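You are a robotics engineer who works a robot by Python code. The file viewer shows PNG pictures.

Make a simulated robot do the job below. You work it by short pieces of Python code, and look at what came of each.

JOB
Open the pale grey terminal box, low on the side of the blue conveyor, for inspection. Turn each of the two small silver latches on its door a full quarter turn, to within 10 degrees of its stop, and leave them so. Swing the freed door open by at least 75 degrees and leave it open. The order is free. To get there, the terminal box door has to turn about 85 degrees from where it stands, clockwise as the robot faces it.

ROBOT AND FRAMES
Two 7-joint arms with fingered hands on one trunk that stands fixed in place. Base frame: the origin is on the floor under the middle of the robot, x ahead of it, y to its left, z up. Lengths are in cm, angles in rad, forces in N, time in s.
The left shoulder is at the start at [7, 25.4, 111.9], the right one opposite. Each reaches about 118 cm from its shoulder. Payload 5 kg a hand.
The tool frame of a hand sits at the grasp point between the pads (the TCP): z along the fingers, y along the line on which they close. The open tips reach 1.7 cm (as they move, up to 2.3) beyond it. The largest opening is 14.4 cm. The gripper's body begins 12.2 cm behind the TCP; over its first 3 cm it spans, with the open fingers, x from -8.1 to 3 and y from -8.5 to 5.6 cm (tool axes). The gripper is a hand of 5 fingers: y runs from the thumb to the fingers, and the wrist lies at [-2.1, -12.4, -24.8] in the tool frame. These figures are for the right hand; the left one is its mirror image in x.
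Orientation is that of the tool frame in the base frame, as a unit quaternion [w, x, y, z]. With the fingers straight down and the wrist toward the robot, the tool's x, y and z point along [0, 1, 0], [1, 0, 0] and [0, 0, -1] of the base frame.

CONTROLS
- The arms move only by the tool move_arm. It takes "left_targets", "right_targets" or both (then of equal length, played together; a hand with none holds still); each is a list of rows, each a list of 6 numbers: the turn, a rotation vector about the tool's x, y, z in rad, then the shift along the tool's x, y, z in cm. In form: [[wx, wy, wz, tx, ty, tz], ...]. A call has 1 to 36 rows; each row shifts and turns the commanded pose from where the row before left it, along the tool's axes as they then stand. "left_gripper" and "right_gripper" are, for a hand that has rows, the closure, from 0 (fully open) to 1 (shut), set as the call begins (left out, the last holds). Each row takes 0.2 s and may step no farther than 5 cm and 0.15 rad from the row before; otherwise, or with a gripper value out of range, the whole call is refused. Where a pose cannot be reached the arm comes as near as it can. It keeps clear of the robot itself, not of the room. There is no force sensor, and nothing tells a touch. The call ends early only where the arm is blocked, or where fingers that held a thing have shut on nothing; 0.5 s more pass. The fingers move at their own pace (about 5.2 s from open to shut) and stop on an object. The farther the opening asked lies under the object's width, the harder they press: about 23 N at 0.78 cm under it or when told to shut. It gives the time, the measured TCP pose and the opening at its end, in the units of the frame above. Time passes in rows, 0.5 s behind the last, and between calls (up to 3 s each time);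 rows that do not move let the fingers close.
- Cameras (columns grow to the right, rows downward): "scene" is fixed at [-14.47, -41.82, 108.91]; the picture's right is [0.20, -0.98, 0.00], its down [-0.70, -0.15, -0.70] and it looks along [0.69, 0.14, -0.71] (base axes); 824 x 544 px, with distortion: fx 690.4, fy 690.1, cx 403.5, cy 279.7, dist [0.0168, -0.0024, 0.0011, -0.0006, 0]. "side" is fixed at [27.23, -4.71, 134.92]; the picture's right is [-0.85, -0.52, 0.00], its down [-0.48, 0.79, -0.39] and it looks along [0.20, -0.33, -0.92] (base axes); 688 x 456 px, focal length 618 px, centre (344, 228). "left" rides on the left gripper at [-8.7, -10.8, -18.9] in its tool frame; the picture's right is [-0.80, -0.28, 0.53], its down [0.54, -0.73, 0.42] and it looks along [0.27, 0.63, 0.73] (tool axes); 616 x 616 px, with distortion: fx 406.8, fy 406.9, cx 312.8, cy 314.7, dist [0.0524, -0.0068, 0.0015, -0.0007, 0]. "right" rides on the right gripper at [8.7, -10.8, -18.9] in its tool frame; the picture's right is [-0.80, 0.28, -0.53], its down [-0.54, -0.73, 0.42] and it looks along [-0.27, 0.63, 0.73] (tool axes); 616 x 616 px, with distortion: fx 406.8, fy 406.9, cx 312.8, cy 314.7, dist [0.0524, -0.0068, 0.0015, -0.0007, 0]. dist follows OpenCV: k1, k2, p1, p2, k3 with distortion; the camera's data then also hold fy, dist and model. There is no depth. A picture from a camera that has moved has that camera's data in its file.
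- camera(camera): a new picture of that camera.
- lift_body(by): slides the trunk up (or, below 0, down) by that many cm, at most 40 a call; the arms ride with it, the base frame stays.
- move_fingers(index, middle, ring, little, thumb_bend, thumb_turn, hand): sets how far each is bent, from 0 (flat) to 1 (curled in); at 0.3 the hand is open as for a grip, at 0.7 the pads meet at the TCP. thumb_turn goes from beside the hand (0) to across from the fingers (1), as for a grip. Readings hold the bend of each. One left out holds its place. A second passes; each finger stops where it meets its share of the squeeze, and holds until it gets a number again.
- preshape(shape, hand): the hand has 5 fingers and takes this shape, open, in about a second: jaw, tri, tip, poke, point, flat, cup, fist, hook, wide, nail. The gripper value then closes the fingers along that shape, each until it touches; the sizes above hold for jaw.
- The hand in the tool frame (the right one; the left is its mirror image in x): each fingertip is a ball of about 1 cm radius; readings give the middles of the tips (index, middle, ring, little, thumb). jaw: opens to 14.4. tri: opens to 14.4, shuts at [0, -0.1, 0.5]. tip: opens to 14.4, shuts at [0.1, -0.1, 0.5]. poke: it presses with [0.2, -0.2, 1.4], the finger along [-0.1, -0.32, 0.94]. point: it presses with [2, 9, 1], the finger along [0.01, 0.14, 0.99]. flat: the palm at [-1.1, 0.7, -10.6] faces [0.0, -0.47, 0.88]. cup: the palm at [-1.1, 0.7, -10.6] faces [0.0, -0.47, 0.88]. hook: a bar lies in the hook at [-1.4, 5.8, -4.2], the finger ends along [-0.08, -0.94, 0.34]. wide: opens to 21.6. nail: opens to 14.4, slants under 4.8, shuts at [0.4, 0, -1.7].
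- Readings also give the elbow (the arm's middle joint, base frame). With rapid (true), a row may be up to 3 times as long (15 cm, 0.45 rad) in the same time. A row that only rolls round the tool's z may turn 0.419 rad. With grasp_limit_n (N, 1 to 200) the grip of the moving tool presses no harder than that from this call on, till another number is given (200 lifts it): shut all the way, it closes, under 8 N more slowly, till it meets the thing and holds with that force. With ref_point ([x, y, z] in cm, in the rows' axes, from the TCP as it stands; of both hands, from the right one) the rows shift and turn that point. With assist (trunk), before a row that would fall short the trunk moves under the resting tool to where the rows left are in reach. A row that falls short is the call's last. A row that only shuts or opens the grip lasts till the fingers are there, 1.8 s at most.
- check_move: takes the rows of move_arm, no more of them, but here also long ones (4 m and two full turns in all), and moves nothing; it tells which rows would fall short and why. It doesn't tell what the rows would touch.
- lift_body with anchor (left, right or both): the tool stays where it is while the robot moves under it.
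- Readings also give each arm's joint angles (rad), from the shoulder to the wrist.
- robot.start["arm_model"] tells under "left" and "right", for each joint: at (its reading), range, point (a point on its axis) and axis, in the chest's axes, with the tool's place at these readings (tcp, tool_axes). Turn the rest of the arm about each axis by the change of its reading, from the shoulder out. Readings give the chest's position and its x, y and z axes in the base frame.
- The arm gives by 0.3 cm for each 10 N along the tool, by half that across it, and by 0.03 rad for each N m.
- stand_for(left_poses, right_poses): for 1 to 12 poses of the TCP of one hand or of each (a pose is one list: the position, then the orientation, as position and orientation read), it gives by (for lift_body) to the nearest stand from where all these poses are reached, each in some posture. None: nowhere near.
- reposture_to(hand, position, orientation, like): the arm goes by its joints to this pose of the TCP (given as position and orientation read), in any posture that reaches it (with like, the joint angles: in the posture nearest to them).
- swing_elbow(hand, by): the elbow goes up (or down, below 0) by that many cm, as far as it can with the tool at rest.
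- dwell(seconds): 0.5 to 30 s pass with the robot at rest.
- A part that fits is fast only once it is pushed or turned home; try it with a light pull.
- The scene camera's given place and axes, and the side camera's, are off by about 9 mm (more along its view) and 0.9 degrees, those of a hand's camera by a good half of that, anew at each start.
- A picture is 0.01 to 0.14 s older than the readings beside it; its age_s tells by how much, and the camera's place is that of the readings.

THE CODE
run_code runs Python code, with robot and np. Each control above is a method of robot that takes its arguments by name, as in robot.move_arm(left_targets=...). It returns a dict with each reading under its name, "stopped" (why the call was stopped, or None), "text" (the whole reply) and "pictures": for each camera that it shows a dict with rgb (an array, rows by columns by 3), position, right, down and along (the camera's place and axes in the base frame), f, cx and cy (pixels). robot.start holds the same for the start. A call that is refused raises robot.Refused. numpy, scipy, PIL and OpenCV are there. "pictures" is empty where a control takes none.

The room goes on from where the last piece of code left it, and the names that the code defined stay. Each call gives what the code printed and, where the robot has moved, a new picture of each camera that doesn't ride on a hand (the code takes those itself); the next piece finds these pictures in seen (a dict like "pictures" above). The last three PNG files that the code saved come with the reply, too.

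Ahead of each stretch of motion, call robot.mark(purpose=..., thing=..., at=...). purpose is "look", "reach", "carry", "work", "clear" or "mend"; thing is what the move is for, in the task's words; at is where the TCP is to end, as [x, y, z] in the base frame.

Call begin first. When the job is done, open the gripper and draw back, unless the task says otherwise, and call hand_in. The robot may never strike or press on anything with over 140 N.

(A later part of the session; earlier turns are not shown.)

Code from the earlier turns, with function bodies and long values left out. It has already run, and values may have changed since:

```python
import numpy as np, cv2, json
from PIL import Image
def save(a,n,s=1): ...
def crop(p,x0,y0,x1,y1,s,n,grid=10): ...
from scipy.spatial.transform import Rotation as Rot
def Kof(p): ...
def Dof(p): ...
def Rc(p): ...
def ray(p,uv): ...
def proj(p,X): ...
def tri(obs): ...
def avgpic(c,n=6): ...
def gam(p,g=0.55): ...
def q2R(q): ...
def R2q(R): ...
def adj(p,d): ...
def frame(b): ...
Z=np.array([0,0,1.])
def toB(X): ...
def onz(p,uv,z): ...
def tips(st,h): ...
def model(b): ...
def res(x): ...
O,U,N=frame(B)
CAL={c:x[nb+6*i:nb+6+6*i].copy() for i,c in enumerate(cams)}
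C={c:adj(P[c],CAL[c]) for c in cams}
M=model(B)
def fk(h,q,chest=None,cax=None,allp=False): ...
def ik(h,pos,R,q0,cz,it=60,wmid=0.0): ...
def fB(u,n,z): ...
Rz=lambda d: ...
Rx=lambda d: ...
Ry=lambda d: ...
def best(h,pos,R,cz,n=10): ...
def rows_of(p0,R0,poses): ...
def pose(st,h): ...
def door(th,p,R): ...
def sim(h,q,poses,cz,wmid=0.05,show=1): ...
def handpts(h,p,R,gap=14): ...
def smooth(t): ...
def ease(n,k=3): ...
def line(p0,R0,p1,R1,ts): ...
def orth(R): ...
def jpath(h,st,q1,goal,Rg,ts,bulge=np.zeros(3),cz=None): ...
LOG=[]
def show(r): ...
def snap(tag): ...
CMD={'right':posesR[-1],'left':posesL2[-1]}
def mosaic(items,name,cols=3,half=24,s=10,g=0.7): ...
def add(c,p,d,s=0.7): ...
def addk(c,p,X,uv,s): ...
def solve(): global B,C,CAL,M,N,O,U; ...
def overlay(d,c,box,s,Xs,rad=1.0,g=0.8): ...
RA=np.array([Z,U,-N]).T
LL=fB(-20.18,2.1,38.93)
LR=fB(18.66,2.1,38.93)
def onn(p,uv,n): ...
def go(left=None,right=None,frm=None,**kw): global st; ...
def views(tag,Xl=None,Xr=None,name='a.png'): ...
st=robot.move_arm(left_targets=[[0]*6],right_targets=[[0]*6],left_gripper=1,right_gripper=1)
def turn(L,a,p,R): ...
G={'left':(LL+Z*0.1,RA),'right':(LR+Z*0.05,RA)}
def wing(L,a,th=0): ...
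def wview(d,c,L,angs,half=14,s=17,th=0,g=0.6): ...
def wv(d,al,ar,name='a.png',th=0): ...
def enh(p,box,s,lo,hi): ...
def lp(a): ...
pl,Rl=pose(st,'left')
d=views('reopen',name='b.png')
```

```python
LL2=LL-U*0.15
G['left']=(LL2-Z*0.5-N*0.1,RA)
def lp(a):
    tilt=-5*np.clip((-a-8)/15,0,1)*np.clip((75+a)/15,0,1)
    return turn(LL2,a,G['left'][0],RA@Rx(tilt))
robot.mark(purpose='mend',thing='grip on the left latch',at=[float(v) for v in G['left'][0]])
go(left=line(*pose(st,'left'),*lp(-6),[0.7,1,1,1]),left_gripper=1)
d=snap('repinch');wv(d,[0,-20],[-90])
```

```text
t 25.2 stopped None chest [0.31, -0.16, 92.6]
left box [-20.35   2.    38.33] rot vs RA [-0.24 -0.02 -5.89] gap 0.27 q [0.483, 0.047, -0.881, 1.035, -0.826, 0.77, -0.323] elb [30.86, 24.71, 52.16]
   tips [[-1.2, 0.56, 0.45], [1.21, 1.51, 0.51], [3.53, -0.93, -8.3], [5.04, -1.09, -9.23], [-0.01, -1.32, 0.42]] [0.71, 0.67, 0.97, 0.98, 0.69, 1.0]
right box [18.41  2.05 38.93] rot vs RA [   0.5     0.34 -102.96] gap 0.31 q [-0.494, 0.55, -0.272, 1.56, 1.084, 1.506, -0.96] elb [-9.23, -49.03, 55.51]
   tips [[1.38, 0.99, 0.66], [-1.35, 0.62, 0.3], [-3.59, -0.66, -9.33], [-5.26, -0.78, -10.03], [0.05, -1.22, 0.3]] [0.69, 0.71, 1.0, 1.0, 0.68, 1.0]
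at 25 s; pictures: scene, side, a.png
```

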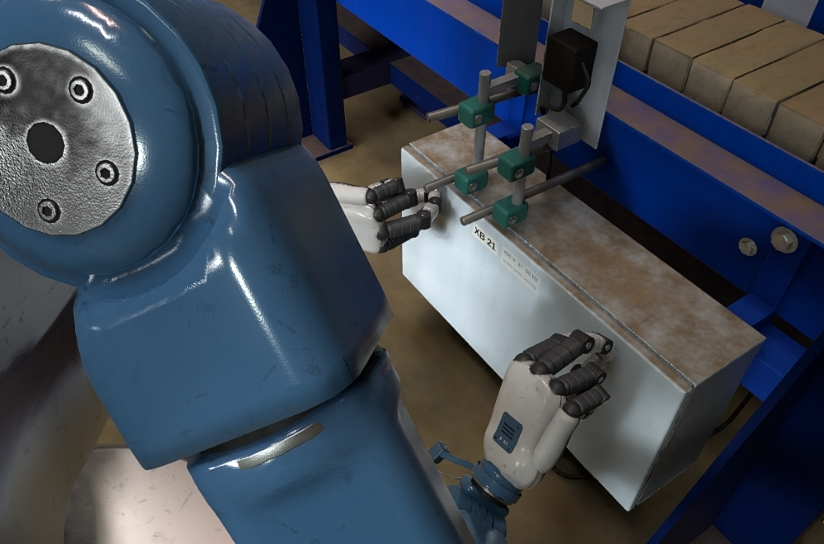

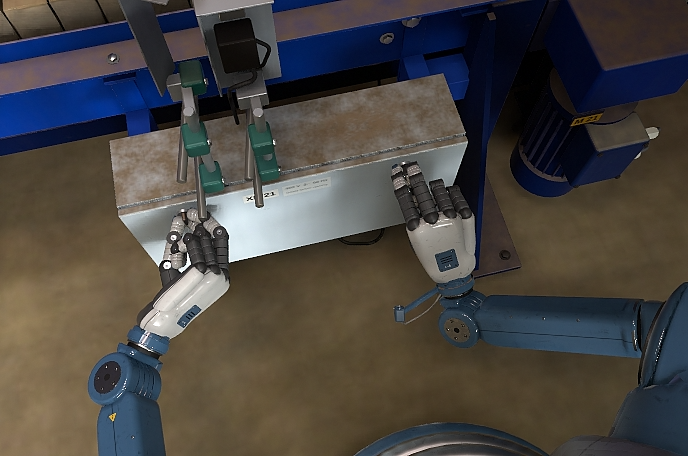

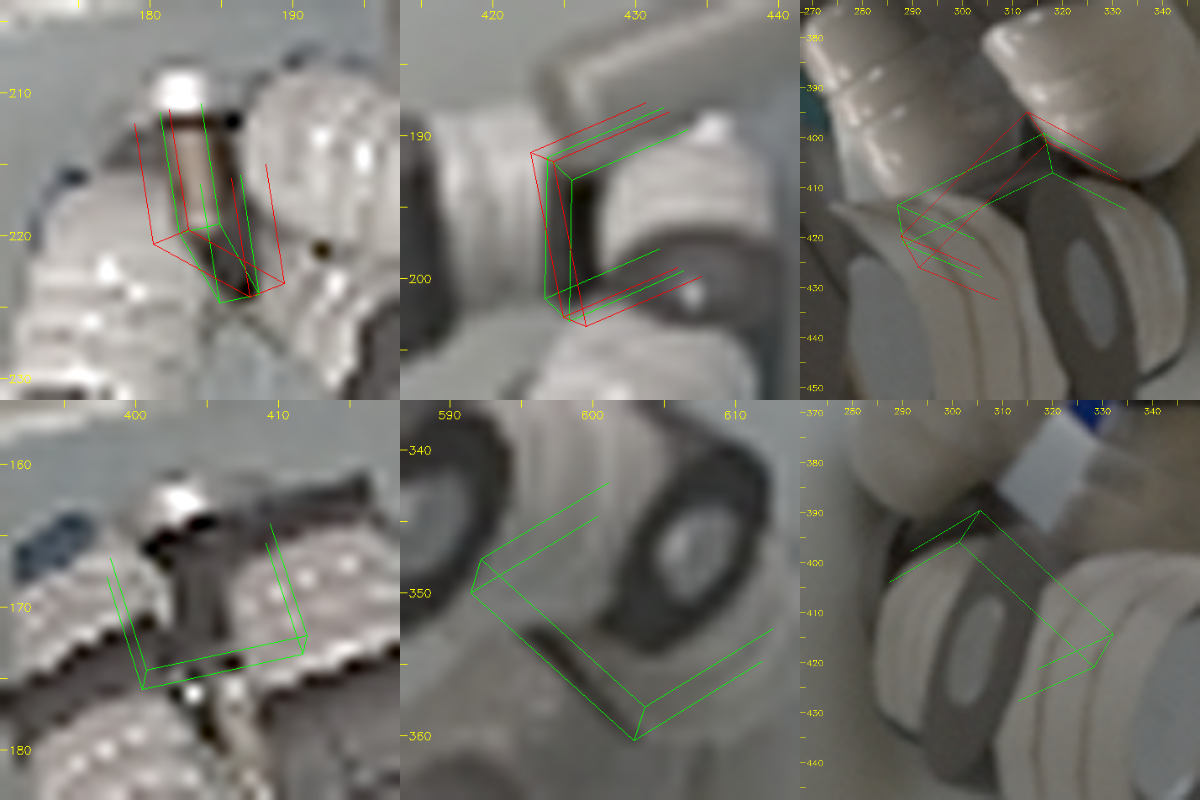

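```python
robot.mark(purpose='work',thing='turn the left latch a quarter turn',at=[float(v) for v in LL])
go(left=[lp(a) for a in(-8,-12,-17,-22,-25)],frm='cmd')
d=snap('left-25');wv(d,[0,-25],[-90])
```

```text
t 26.7 stopped None chest [0.34, -0.18, 92.63]
left box [-20.23   2.13  38.21] rot vs RA [ -4.81   1.39 -24.72] gap 0.18 q [0.532, -0.038, -0.864, 0.756, -0.541, 1.061, -0.349] elb [32.5, 20.86, 53.61]
   tips [[-1.2, 0.56, 0.45], [1.26, 1.58, 0.68], [3.46, -0.66, -9.27], [5.36, -0.75, -10.08], [0.19, -1.13, 0.47]] [0.71, 0.66, 1.0, 1.0, 0.69, 1.0]
right box [18.4   2.04 38.92] rot vs RA [   0.45    0.22 -102.85] gap 0.31 q [-0.494, 0.55, -0.272, 1.56, 1.084, 1.506, -0.96] elb [-9.15, -48.89, 55.74]
   tips [[1.38, 0.99, 0.66], [-1.35, 0.62, 0.3], [-3.59, -0.66, -9.33], [-5.26, -0.78, -10.03], [0.05, -1.22, 0.3]] [0.69, 0.71, 1.0, 1.0, 0.68, 1.0]
at 27 s; pictures: scene, side, a.png
```

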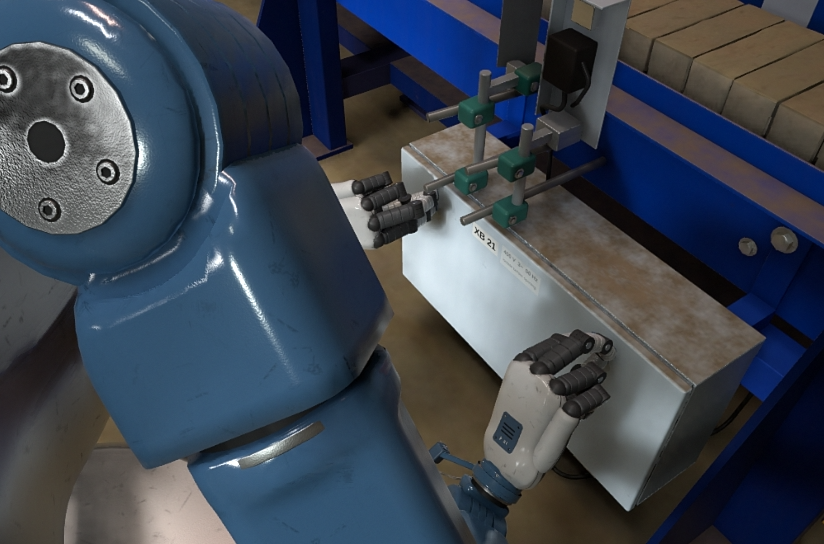

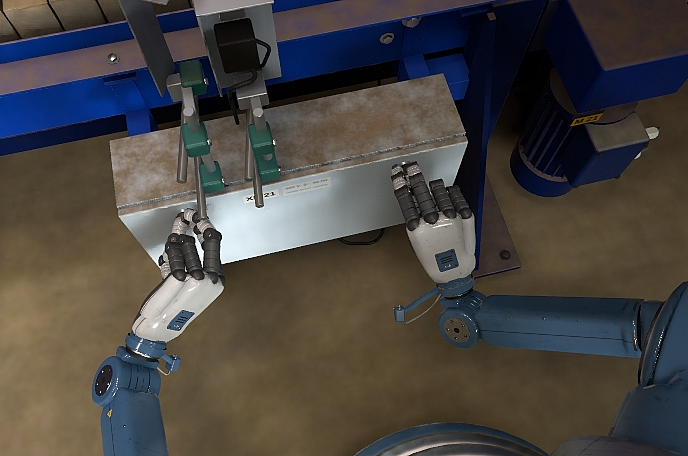

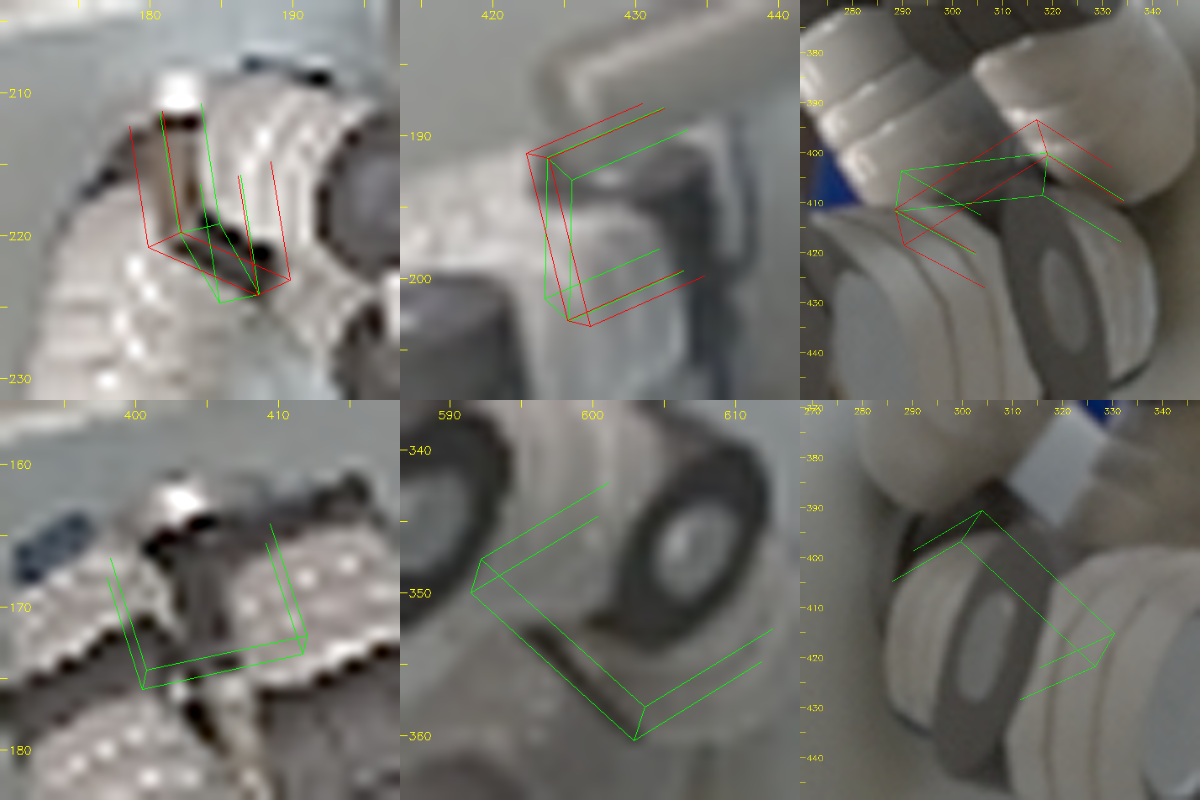

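```python
Image.fromarray(np.hstack([crop(gam(d['side'],0.7),170,195,240,265,10,None,grid=5),crop(gam(d['scene'],0.7),385,165,455,235,10,None,grid=5)])).save('a.png')
for T_,e0,e1 in((7,50,70),(6,50,75),(5,60,75),(5,60,90)):
    def lp2(a):
        tilt=-np.interp(-a,[25,38,e0,e1],[5,T_,T_,0]);return turn(LL2,a,G['left'][0],RA@Rx(tilt))
    print(T_,e0,e1,robot.check_move(left_targets=rows_of(*CMD['left'],[lp2(a) for a in range(-30,-115,-5)]))['text'][:200])
sim('left',st['left_joint angles'],[lp(a) for a in range(-30,-115,-5)],92.6,wmid=0.02)
```

```text
7 50 70 every row is in reach
left fingertips at the last pose, as now bent (base frame): [[71.1, -29.2, 40.0], [73.2, -27.4, 40.2], [67.1, -19.5, 37.2], [67.8, -17.8, 36.6], [71.6, -28.6, 38.0]]
6 50 75 every row is in reach
left fingertips at the last pose, as now bent (base frame): [[71.1, -29.2, 40.0], [73.2, -27.4, 40.2], [67.1, -19.4, 37.2], [67.8, -17.7, 36.6], [71.6, -28.6, 38.0]]
5 60 75 every row is in reach
left fingertips at the last pose, as now bent (base frame): [[71.1, -29.2, 40.0], [73.2, -27.4, 40.2], [67.1, -19.4, 37.2], [67.8, -17.7, 36.6], [71.6, -28.6, 38.0]]
5 60 90 every row is in reach
left fingertips at the last pose, as now bent (base frame): [[71.1, -29.2, 40.0], [73.2, -27.4, 40.2], [67.1, -19.4, 37.2], [67.8, -17.7, 36.6], [71.6, -28.6, 38.0]]
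0 [-20.08   2.    38.5 ] [ 0.54 -0.07 -0.85  0.7  -0.49  1.11 -0.32] 0.0 0.33 elb [32.7  19.57 53.88] wr [64.32 -1.56 33.08]
1 [-20.04   2.    38.52] [ 0.54 -0.09 -0.83  0.64 -0.44  1.16 -0.31] 0.0 0.31 elb [32.7  18.39 54.07] wr [63.92 -1.95 31.93]
2 [-20.01   2.    38.55] [ 0.54 -0.12 -0.82  0.58 -0.4   1.21 -0.28] 0.0 0.28 elb [32.76 17.17 54.35] wr [63.45 -2.42 30.84]
3 [-19.98   2.    38.58] [ 0.55 -0.15 -0.8   0.52 -0.35  1.26 -0.26] 0.0 0.25 elb [32.87 15.88 54.73] wr [62.92 -2.95 29.81]
4 [-19.95   2.    38.61] [ 0.56 -0.18 -0.78  0.45 -0.31  1.31 -0.23] 0.0 0.22 elb [33.05 14.5  55.22] wr [62.33 -3.54 28.85]
5 [-19.92   2.    38.64] [ 0.57 -0.22 -0.77  0.37 -0.27  1.36 -0.2 ] 0.01 0.19 elb [33.35 12.98 55.91] wr [61.68 -4.19 27.96]
6 [-19.9    2.    38.68] [ 0.59 -0.26 -0.74  0.26 -0.22  1.43 -0.17] 0.01 0.14 elb [33.96 11.08 57.07] wr [60.97 -4.89 27.17]
7 [-19.88   2.    38.72] [ 0.53 -0.23 -0.73  0.38 -0.19  1.35 -0.12] 0.01 0.17 elb [32.03 12.3  55.23] wr [59.73 -5.56 27.08]
8 [-19.86   2.    38.76] [ 0.49 -0.22 -0.72  0.47 -0.16  1.28 -0.06] 0.0 0.18 elb [30.41 13.01 53.96] wr [58.53 -6.2  27.15]
9 [-19.85   2.    38.8 ] [ 0.45 -0.21 -0.72  0.54 -0.12  1.21 -0.02] 0.0 0.2 elb [28.93 13.53 52.93] wr [57.4  -6.82 27.36]
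10 [-19.84   2.    38.84] [ 0.44 -0.22 -0.71  0.53 -0.08  1.22  0.03] 0.0 0.18 elb [28.62 12.88 52.97] wr [56.67 -7.54 26.98]
11 [-19.83   2.    38.89] [ 0.43 -0.23 -0.7   0.52 -0.04  1.23  0.07] 0.0 0.17 elb [28.25 12.3  52.95] wr [55.92 -8.29 26.7 ]
12 [-19.83   2.    38.93] [ 0.42 -0.25 -0.69  0.52  0.    1.22  0.11] 0.0 0.16 elb [27.79 11.79 52.88] wr [55.16 -9.05 26.51]
13 [-19.83   2.    38.97] [ 0.41 -0.26 -0.68  0.52  0.04  1.22  0.15] 0.0 0.15 elb [27.25 11.36 52.74] wr [54.39 -9.82 26.41]
14 [-19.84   2.    39.02] [ 0.4  -0.26 -0.67  0.53  0.08  1.2   0.19] 0.0 0.14 elb [26.63 11.01 52.56] wr [ 53.62 -10.6   26.41]
15 [-19.85   2.    39.06] [ 0.38 -0.27 -0.67  0.55  0.13  1.18  0.23] 0.0 0.13 elb [25.93 10.71 52.33] wr [ 52.85 -11.37  26.51]
16 [-19.86   2.    39.1 ] [ 0.36 -0.28 -0.66  0.58  0.17  1.16  0.27] 0.0 0.12 elb [25.17 10.47 52.06] wr [ 52.09 -12.13  26.7 ]
at 27 s; pictures: scene, side, a.png
```

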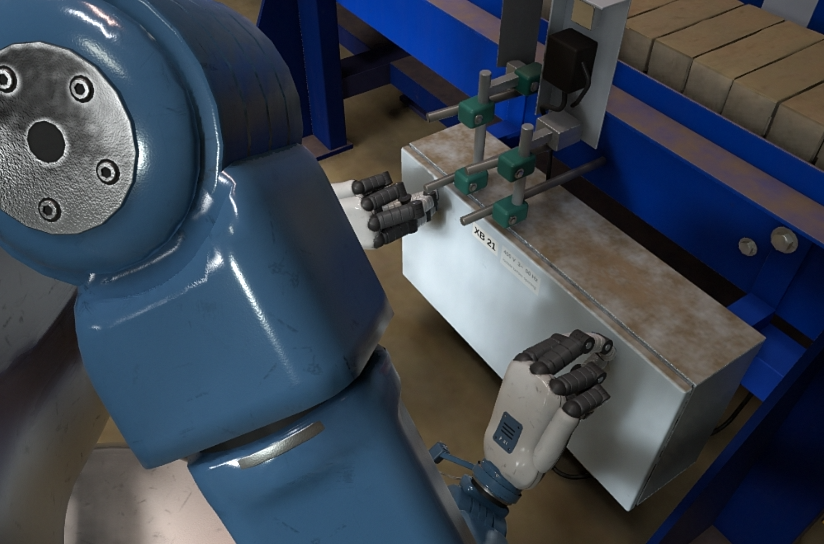

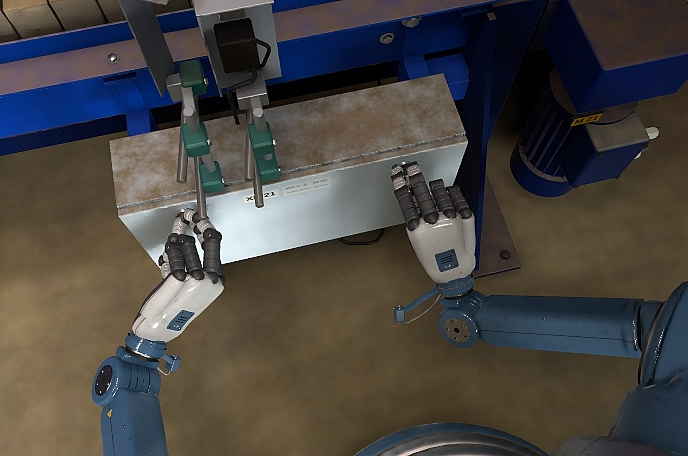

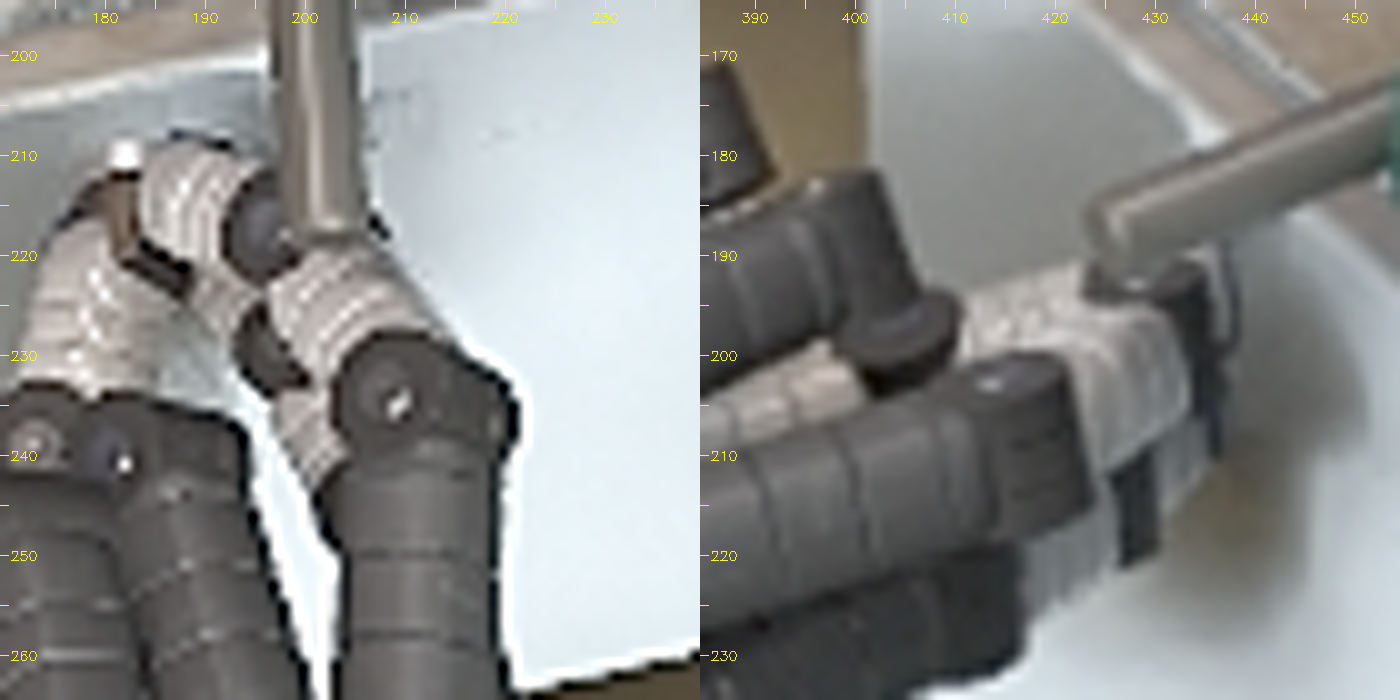

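```python
pl,Rl=pose(st,'left')
PIP,e1=tri([(C['side'],(208.5,234.3)),(C['scene'],(414.3,202.7))]);DIP,e2=tri([(C['side'],(197,217)),(C['scene'],(428.5,192.3))])
PIPt=(PIP-pl)@Rl-[1.1,0,0];DIPt=(DIP-pl)@Rl-[1.05,0,0];print(PIPt,DIPt,e1,e2)
def clr(pR,dx=0,dy=0):
    p,R=pR;a=p+R@(DIPt+[dx,dy,0]);b=p+R@(PIPt+[dx,dy*0.5,0]);m=9
    for ph in np.linspace(0,6.28,40):
        X=M['rod1']+0.6*(U*np.cos(ph)+Z*np.sin(ph));t=np.clip((X-a)@(b-a)/((b-a)@(b-a)),0,1);m=min(m,np.linalg.norm(X-a-t*(b-a)))
    return round(m-1.0,2)
def lp2(a):
    tilt=-np.interp(-a,[25,38,50,75],[5,6,6,0]);return turn(LL2,a,G['left'][0],RA@Rx(tilt))
for a in range(-25,-105,-7): print(a,clr(lp2(a)),clr(lp2(a),-2.5,-0.7))
```

```text
[ 1.3   5.94 -4.21] [ 1.42  4.1  -0.65] [0.06, 0.06] [0.03, 0.03]
-25 0.89 3.41
-32 0.47 2.87
-39 0.2 2.33
-46 0.15 1.79
-53 0.28 1.24
-60 0.56 0.67
-67 1.01 0.2
-74 1.56 -0.07
-81 2.19 0.07
-88 2.82 0.46
-95 3.45 0.96
-102 4.05 1.52
at 27 s; pictures: none, as the robot has not moved
```

```python
def lp2(a):
    tilt=-np.interp(-a,[25,38,47,60,75,92],[5,6.5,6.5,4,2.7,0]);return turn(LL2,a,G['left'][0],RA@Rx(tilt))
an=-25-77*ease(17,1)
print([(round(a),clr(lp2(a)),clr(lp2(a),-2.5,-0.7)) for a in an])
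path=[lp2(a) for a in an]
c=robot.check_move(left_targets=rows_of(*CMD['left'],path))['text'];print(c[:200])
if c.startswith('every'):
    robot.mark(purpose='work',thing='turn the left latch a quarter turn',at=[float(v) for v in LL])
    go(left=path,frm='cmd')
    d=views('left-102',name='b.png');wv(d,[-90,-75],[-90])
```

```text
[(-27, np.float64(0.73), np.float64(3.22)), (-32, np.float64(0.47), np.float64(2.86)), (-37, np.float64(0.29), np.float64(2.5)), (-42, np.float64(0.19), np.float64(2.13)), (-47, np.float64(0.2), np.float64(1.77)), (-51, np.float64(0.25), np.float64(1.37)), (-56, np.float64(0.4), np.float64(0.98)), (-61, np.float64(0.66), np.float64(0.63)), (-66, np.float64(0.99), np.float64(0.37)), (-71, np.float64(1.36), np.float64(0.19)), (-76, np.float64(1.76), np.float64(0.12)), (-80, np.float64(2.16), np.float64(0.16)), (-85, np.float64(2.58), np.float64(0.33)), (-90, np.float64(3.0), np.float64(0.6)), (-95, np.float64(3.43), np.float64(0.95)), (-100, np.float64(3.85), np.float64(1.33)), (-102, np.float64(4.05), np.float64(1.52))]
every row is in reach
left fingertips at the last pose, as now bent (base frame): [[71.0, -29.3, 39.8], [73.1, -27.5, 40.3], [67.2, -19.3, 37.6], [68.0, -17.5, 37.2], [71.7, -28.5, 37.9]]
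t 32.1 stopped None chest [0.31, -0.22, 92.62]
left box [-19.61   1.98  38.88] rot vs RA [  -0.84    0.29 -101.44] gap 0.06 q [0.574, -0.173, -1.442, 0.518, 0.953, 1.333, 0.016] elb [32.33, 13.85, 54.89]
   tips [[-1.17, -0.07, 0.31], [1.29, 1.69, 0.58], [3.66, -0.66, -9.3], [5.36, -0.75, -10.08], [0.28, -1.25, 0.39]] [0.72, 0.66, 1.0, 1.0, 0.7, 1.0]
right box [18.35  2.06 38.84] rot vs RA [   0.62    0.39 -102.86] gap 0.36 q [-0.494, 0.548, -0.274, 1.56, 1.082, 1.504, -0.962] elb [-9.3, -48.84, 55.62]
   tips [[1.19, 1.16, 0.59], [-1.35, 0.62, 0.3], [-3.59, -0.66, -9.33], [-5.26, -0.78, -10.03], [-0.02, -1.16, 0.29]] [0.69, 0.71, 1.0, 1.0, 0.68, 1.0]
at 32 s; pictures: scene, side, b.png, a.png
```

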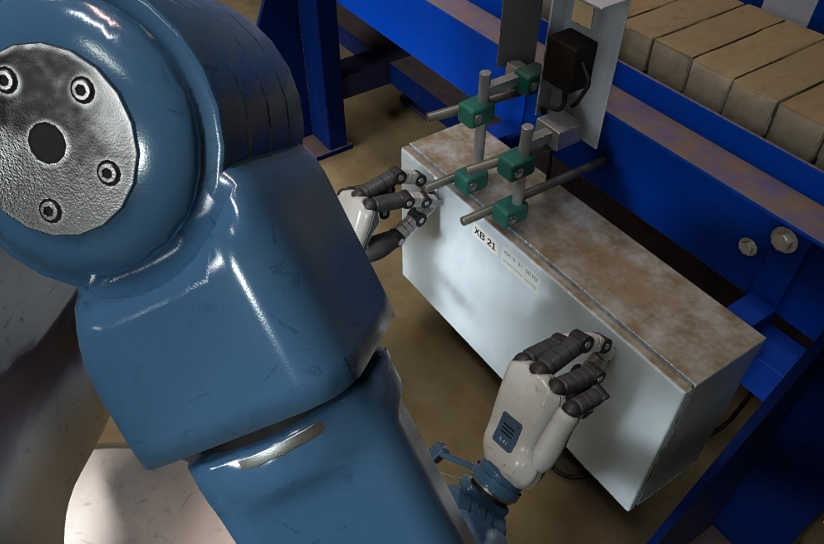

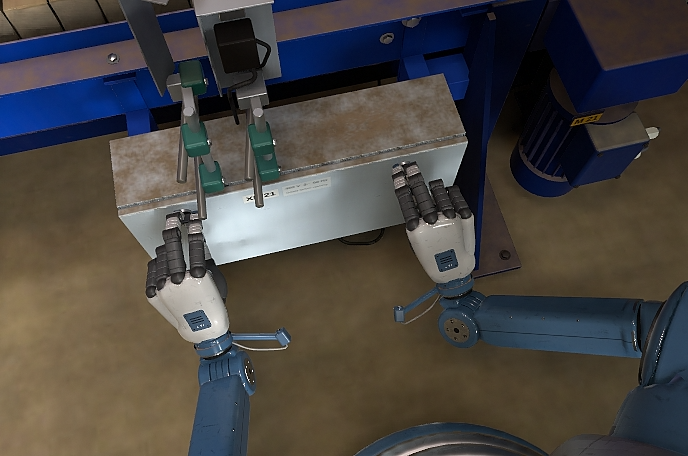

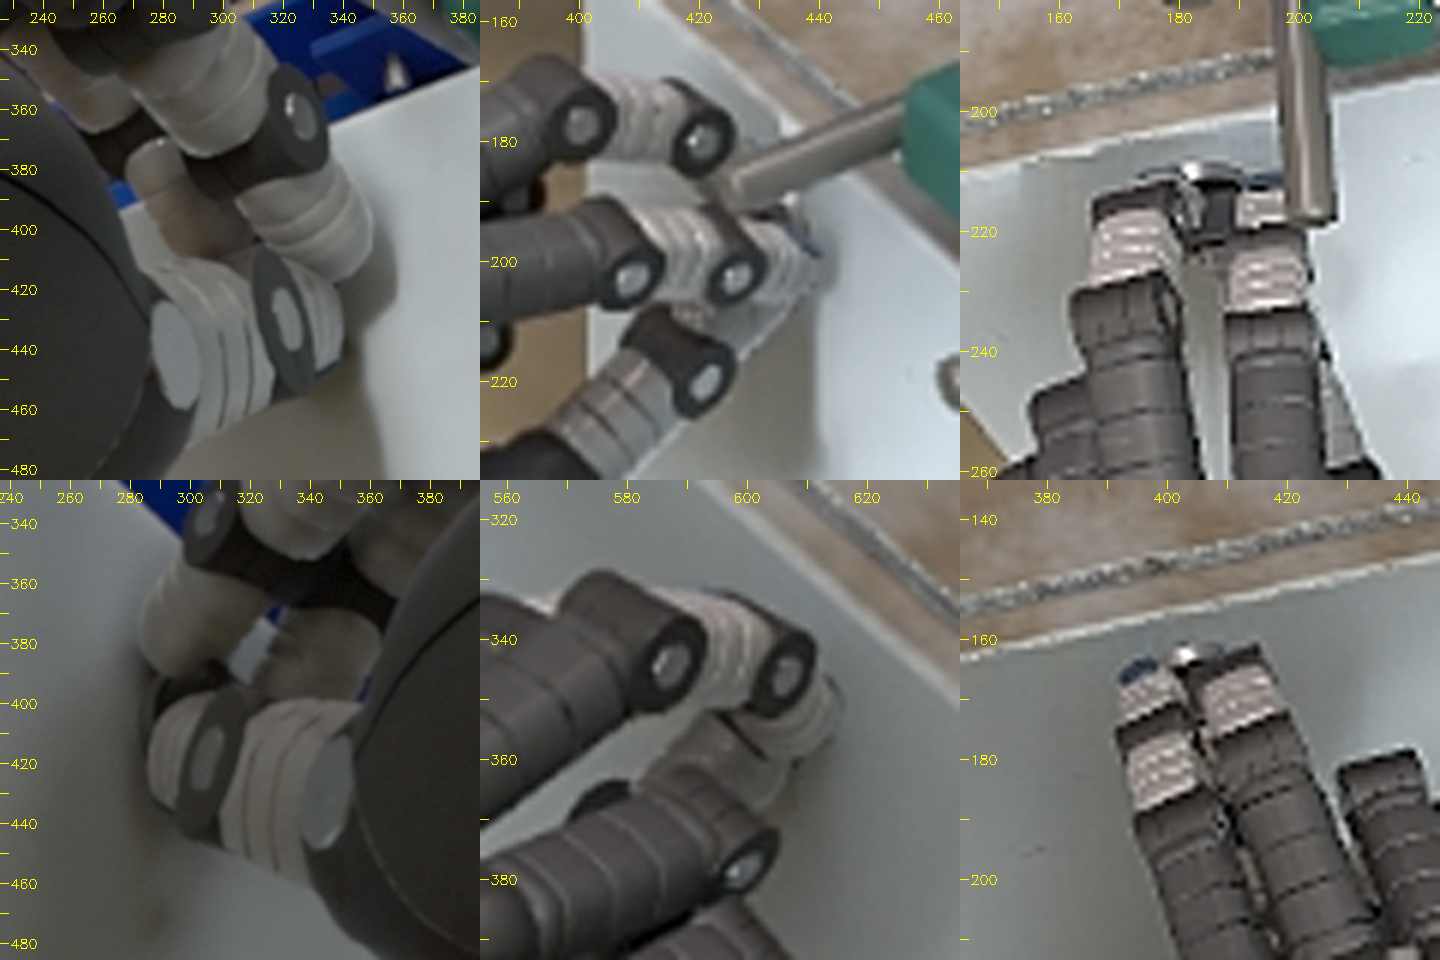

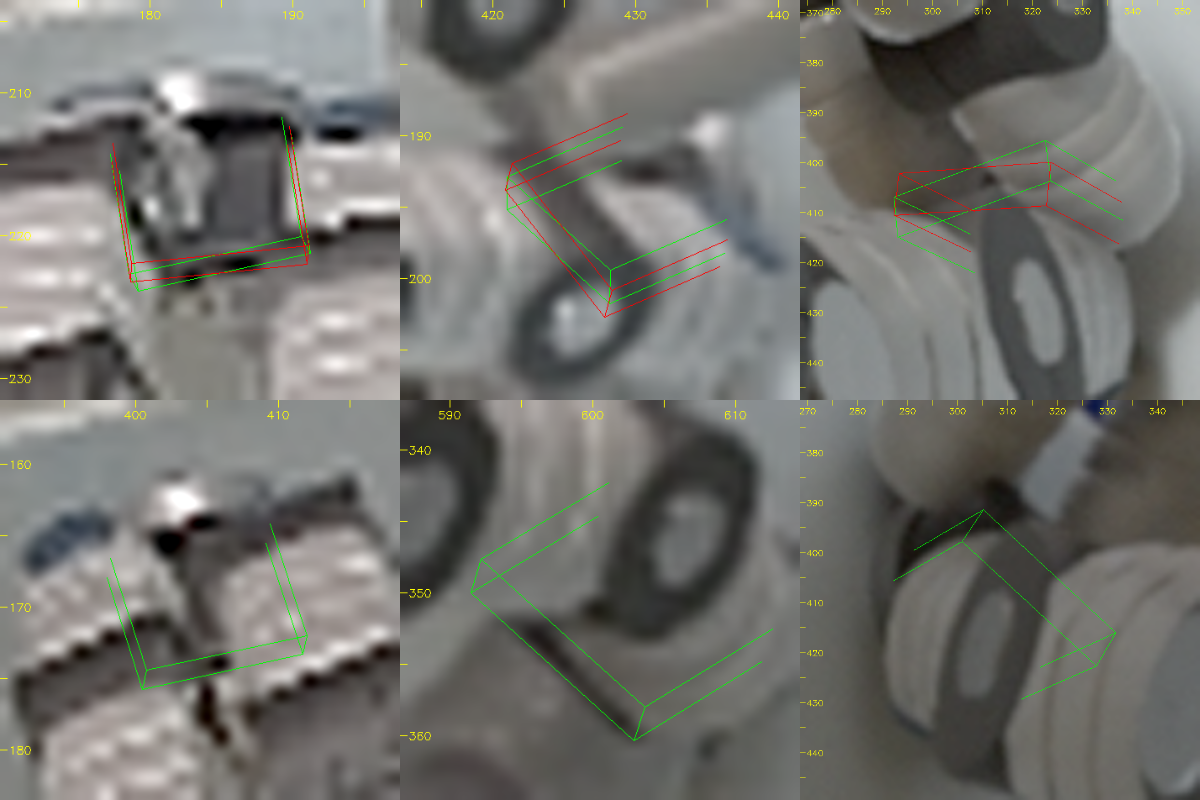

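```python
robot.mark(purpose='clear',thing='left latch',at=[float(v) for v in LL])
st=robot.move_arm(left_targets=[[0]*6],left_gripper=0.84);show(st)
d=snap('left-open')
for c in('left','side'): d[c]=avgpic(c,3)
wv(d,[-90,-80],[-90])
Image.fromarray(np.hstack([enh(d['left'],(275,375,345,445),10,5,130),enh(d['side'],(170,204,198,232),25,0,255)])).save('b.png')
cam=adj(d['left'],CAL['left'])
for a in(-75,-80,-85,-90,-95):
    q=proj(cam,wing(LL,a));v=q[7]-q[6];print(a,q[6],q[7],np.degrees(np.arctan2(v[1],v[0])))
```

```text
t 34.6 stopped None chest [0.3, -0.2, 92.63]
left box [-19.81   1.97  39.  ] rot vs RA [  -0.32   -0.19 -101.89] gap 2.31 q [0.574, -0.164, -1.438, 0.538, 0.96, 1.316, 0.012] elb [32.19, 14.39, 54.8]
   tips [[-1.17, 2.04, 0.59], [1.31, 2.05, 0.49], [3.61, -1.06, -7.83], [5.26, -1.13, -8.8], [-0.02, -1.98, 0.26]] [0.64, 0.64, 0.95, 0.96, 0.64, 1.0]
right box [18.35  2.06 38.85] rot vs RA [   0.59    0.3  -102.94] gap 0.36 q [-0.494, 0.548, -0.274, 1.56, 1.082, 1.504, -0.962] elb [-9.3, -48.84, 55.62]
   tips [[1.19, 1.16, 0.59], [-1.35, 0.62, 0.3], [-3.59, -0.66, -9.33], [-5.26, -0.78, -10.03], [-0.02, -1.16, 0.29]] [0.69, 0.71, 1.0, 1.0, 0.68, 1.0]
-75 [295.65 400.34] [326.39 398.32] -3.774642276327662
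-80 [295.21 401.92] [326.14 396.75] -9.496158142699352
-85 [294.88 403.52] [325.77 395.24] -14.998699984556723
-90 [294.66 405.12] [325.29 393.81] -20.27725085112893
-95 [294.56 406.72] [324.69 392.46] -25.33583385136323
at 35 s; pictures: scene, side, a.png, b.png
```

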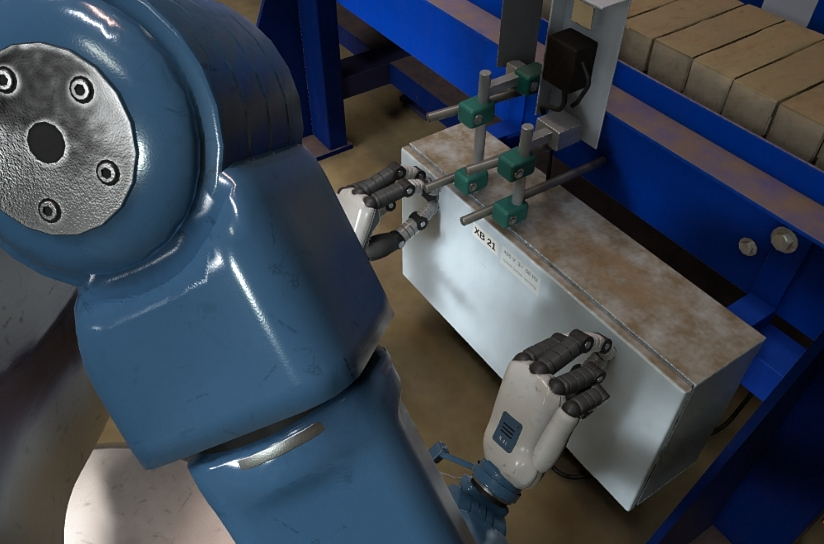

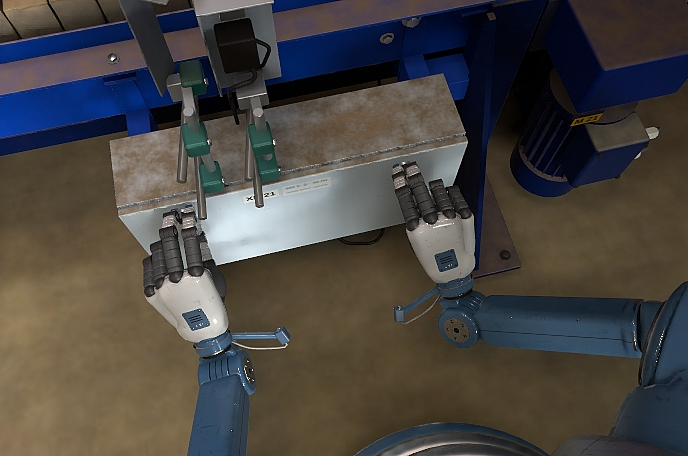

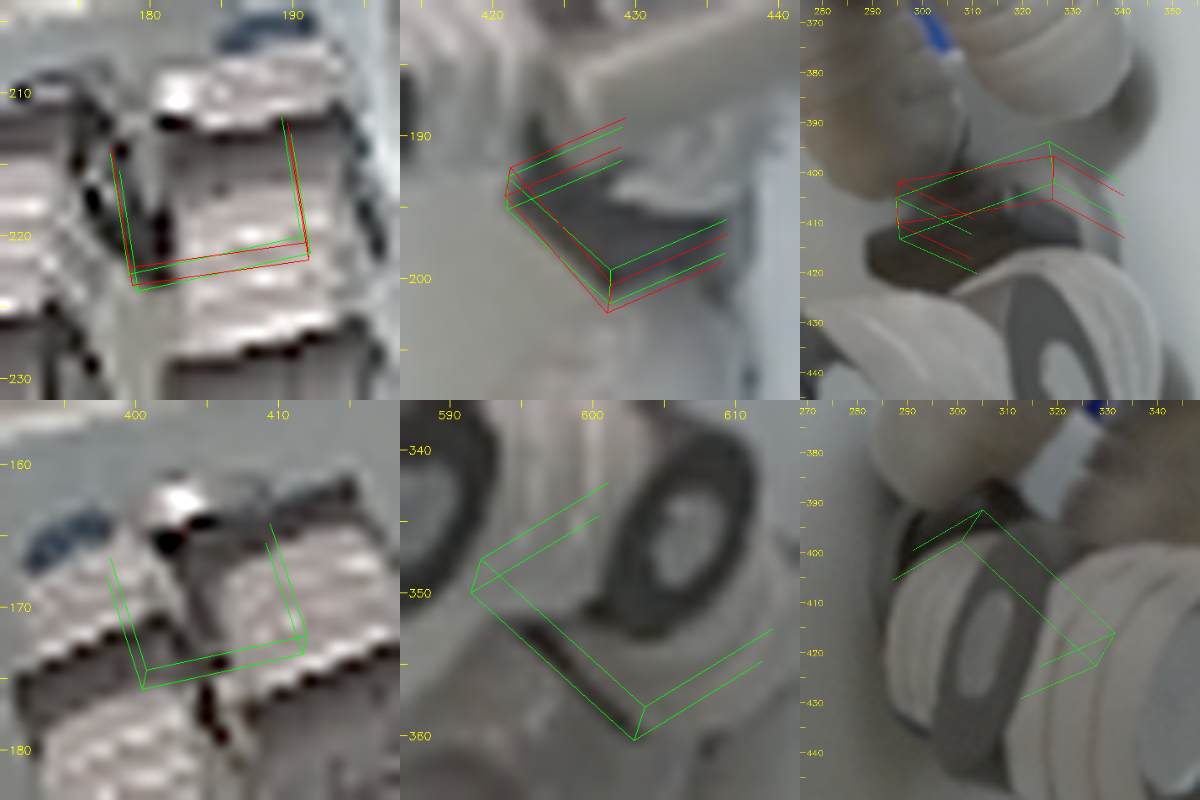

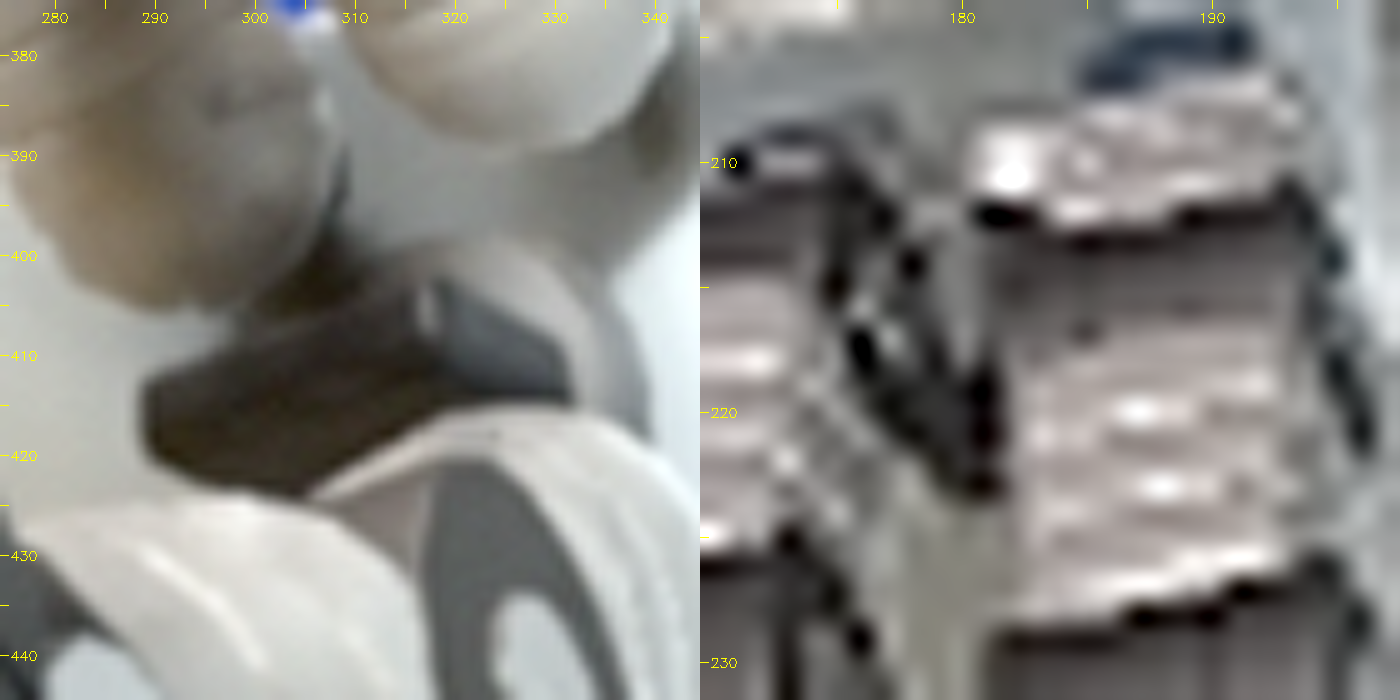

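```python
HN,HZ=-0.3,11.9
Redge=np.array([U,N,-Z]).T
UE=-13.0
def edge(th,phi,depth=2.0,nn=-0.6):
    p,_=door(th,fB(UE,nn,42.17-depth),Redge);_,R=door(phi,O,Redge);return p,R
TH=23
pw,Rw=edge(TH,38,depth=-5.5);print('wait',toB(pw))
for X in handpts('left',pw,Rw,5): print(toB(X))
pg,Rg=edge(TH,38);print('grip',toB(pg),[toB(X) for X in handpts('left',pg,Rg,5)[-3:]])
for o in best('left',pw,Rw,92.6,6): print(o)
qw,e,ps,mg=ik('left',pw,Rw,[1.35,0,-2.0,1.5,1.2,-1.2,-2.3],92.6);print(qw,e,ps[3])
def jpath2(h,st,q1,ctrl,Rg,ts,tq):
    q0=np.array(st[h+'_joint angles']);p0,R0=CMD[h];ch=np.array(st['chest position'])
    pf,Rf=fk(h,q0,ch);out=[];qs=[]
    for t,s in zip(ts,tq):
        q=q0+(q1-q0)*s;pt=(1-t)**3*p0+3*(1-t)**2*t*ctrl[0]+3*(1-t)*t*t*ctrl[1]+t**3*ctrl[2]
        for _ in range(10):
            p,R,ps,ax=fk(h,q,ch,allp=True)
            J=np.cross(ax,p-ps).T[:,:4];q[:4]+=np.linalg.pinv(J)@(pt-(p0-pf)*(1-t)-p)
        R=orth(Rot.from_rotvec(Rot.from_matrix(R0@Rf.T).as_rotvec()*(1-t)).as_matrix()@R)
        out.append((pt,R));qs.append(q)
    out[-1]=(ctrl[2],Rg);return out,qs
n=34;ts=ease(n,2);tq=np.concatenate([[0],ease(n-1,3)])
pl,Rl=CMD['left']
pathL,qs=jpath2('left',st,qw,[pl+N*14,pw+N*4-Z*1,pw],Rw,ts,tq)
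for i,(p,R) in enumerate(pathL):
    H=np.array([toB(X) for X in handpts('left',p,R,2.3 if i<4 else 5)[[0,1,4,5,6,7,8,9]]])
    if i<6 or i%3==0: print(i,toB(p),'tips',H[:3].round(1).tolist(),'min',H.min(0),'max',H.max(0),qs[i])
rw=np.array(rows_of(pl,Rl,pathL));print(np.linalg.norm(rw[:,:3],axis=1).max(),np.linalg.norm(rw[:,:3],axis=1).sum())
print(robot.check_move(left_targets=rows_of(pl,Rl,pathL+[(pg,Rg),edge(92,62)]))['text'])
pullR=[door(TH*t,*turn(LR,-103+8*min(1,2*t),*G['right'])) for t in ease(14,3)]
print(robot.check_move(right_targets=rows_of(*CMD['right'],pullR))['text'])
print([toB(X) for X in handpts('right',*pullR[-1],0.5)[-3:]])
```

```text
wait [-13.    13.4   44.94]
[-13.9   15.85  42.39]
[-11.4   15.79  42.32]
[-9.1  16.16 42.79]
[-6.9  17.7  44.76]
[-13.    10.46  46.86]
[-14.    22.8   49.66]
[-6.   21.92 50.98]
[-15.    14.83  56.52]
[-21.7   16.53  66.49]
[-10.9   18.9   72.12]
grip [-13.    10.47  38.04] [array([-15.  ,  11.9 ,  49.61]), array([-21.7 ,  13.6 ,  59.58]), array([-10.9 ,  15.97,  65.22])]
(array([ 1.3 , -0.04, -1.73,  1.54,  1.29, -1.41, -2.3 ]), np.float64(0.36448201662603275), array([51.67, 20.17, 79.61]))
[ 1.41 -0.06 -1.85  1.54  1.4  -1.29 -2.28] 2.0697770551102986e-07 [52.61 19.13 84.15]
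0 [-19.84   2.43  39.04] tips [[-19.4, 1.9, 41.3], [-21.9, 1.8, 40.8], [-19.4, 2.1, 36.9]] min [-27.35   1.83  26.38] max [-9.08 27.19 43.61] [ 0.57 -0.15 -1.44  0.56  0.96  1.32  0.01]
1 [-19.82   3.28  39.05] tips [[-19.4, 2.8, 41.3], [-21.9, 2.7, 40.8], [-19.3, 3.0, 37.0]] min [-27.42   2.65  26.51] max [-9.14 28.09 43.67] [ 0.56 -0.11 -1.44  0.63  0.96  1.29 -0.01]
2 [-19.76   4.48  39.09] tips [[-19.4, 3.9, 41.4], [-21.8, 3.8, 40.8], [-19.3, 4.2, 37.0]] min [-27.46   3.8   26.99] max [-9.3  29.52 43.87] [ 0.55 -0.05 -1.44  0.74  0.97  1.25 -0.05]
3 [-19.67   5.61  39.16] tips [[-19.2, 5.0, 41.4], [-21.6, 4.8, 40.9], [-19.2, 5.4, 37.0]] min [-27.46   4.85  27.95] max [-9.62 31.06 44.27] [ 0.54  0.01 -1.45  0.86  0.98  1.19 -0.1 ]
4 [-19.55   6.67  39.25] tips [[-19.2, 5.8, 42.8], [-21.6, 5.6, 42.4], [-19.0, 6.8, 35.8]] min [-27.37   5.63  29.43] max [-10.19  32.66  44.85] [ 0.55  0.08 -1.46  0.98  1.    1.1  -0.18]
5 [-19.39   7.67  39.36] tips [[-18.8, 6.6, 42.8], [-21.3, 6.4, 42.5], [-19.1, 8.0, 35.9]] min [-27.19   6.42  31.06] max [-10.86  34.1   45.43] [ 0.56  0.15 -1.48  1.09  1.01  1.01 -0.25]
6 [-19.21   8.59  39.49] tips [[-18.3, 7.4, 42.8], [-20.8, 7.1, 42.7], [-19.1, 9.1, 36.0]] min [-26.9    7.14  32.8 ] max [-11.62  35.35  46.  ] [ 0.58  0.2  -1.49  1.18  1.03  0.92 -0.33]
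9 [-18.52  10.98  40.  ] tips [[-16.7, 9.5, 42.8], [-19.1, 9.0, 43.3], [-19.4, 11.9, 36.7]] min [-25.55   8.97  35.41] max [-14.31  37.85  47.95] [ 0.66  0.34 -1.55  1.41  1.07  0.66 -0.56]
12 [-17.68  12.81  40.64] tips [[-14.9, 11.3, 42.5], [-17.0, 10.5, 43.7], [-19.6, 13.9, 37.9]] min [-27.57  10.48  37.75] max [-14.76  38.5   51.02] [ 0.77  0.42 -1.61  1.56  1.11  0.4  -0.79]
15 [-16.74  14.12  41.36] tips [[-13.3, 13.1, 42.1], [-14.7, 11.8, 43.8], [-19.6, 14.9, 39.5]] min [-28.4   11.82  39.54] max [-12.55  37.61  53.1 ] [ 0.9   0.45 -1.67  1.67  1.16  0.14 -1.02]
18 [-15.78  14.95  42.12] tips [[-12.2, 14.6, 41.6], [-12.7, 13.1, 43.6], [-19.2, 15.2, 41.4]] min [-27.86  13.09  41.42] max [-10.99  36.67  56.37] [ 1.03  0.43 -1.73  1.74  1.2  -0.12 -1.25]
21 [-14.87  15.32  42.88] tips [[-11.7, 15.8, 41.2], [-11.1, 14.3, 43.1], [-18.3, 14.7, 43.4]] min [-26.8   14.28  41.23] max [-10.18  34.43  61.61] [ 1.16  0.37 -1.78  1.77  1.24 -0.38 -1.48]
24 [-14.07  15.28  43.6 ] tips [[-11.8, 16.6, 41.1], [-10.3, 15.3, 42.6], [-16.9, 13.8, 45.1]] min [-27.78  13.77  41.06] max [-7.41 30.59 66.06] [ 1.27  0.27 -1.82  1.76  1.29 -0.64 -1.7 ]
27 [-13.45  14.85  44.22] tips [[-12.5, 16.8, 41.3], [-10.3, 15.9, 42.2], [-15.2, 12.6, 46.3]] min [-26.66  12.6   41.29] max [-6.04 25.56 69.44] [ 1.35  0.15 -1.84  1.71  1.33 -0.9  -1.93]
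30 [-13.08  14.09  44.71] tips [[-13.4, 16.4, 41.9], [-10.9, 16.1, 42.1], [-13.6, 11.3, 46.8]] min [-23.64  11.32  41.92] max [-5.85 23.87 71.54] [ 1.4   0.01 -1.85  1.61  1.37 -1.16 -2.16]
33 [-13.    13.4   44.94] tips [[-13.9, 15.9, 42.4], [-11.4, 15.8, 42.3], [-13.0, 10.5, 46.9]] min [-21.7   10.46  42.32] max [-6.   22.8  72.12] [ 1.41 -0.06 -1.85  1.54  1.4  -1.29 -2.28]
0.14136683382507217 3.5867158214787374
every row is in reach
left fingertips at the last pose, as now bent (base frame): [[48.9, -13.5, 9.0], [47.1, -15.2, 9.0], [41.3, -12.6, 15.6], [39.6, -13.2, 16.1], [49.3, -15.5, 12.7]]
every row is in reach
right fingertips at the last pose, as now bent (base frame): [[37.7, -47.2, 37.0], [35.8, -48.9, 36.7], [28.1, -44.7, 32.0], [26.5, -45.4, 31.6], [37.1, -48.6, 34.8]]
[array([17.14, 19.27, 26.27]), array([10.88, 25.37, 17.85]), array([21.78, 30.54, 14.95])]
at 35 s; pictures: scene, side
```

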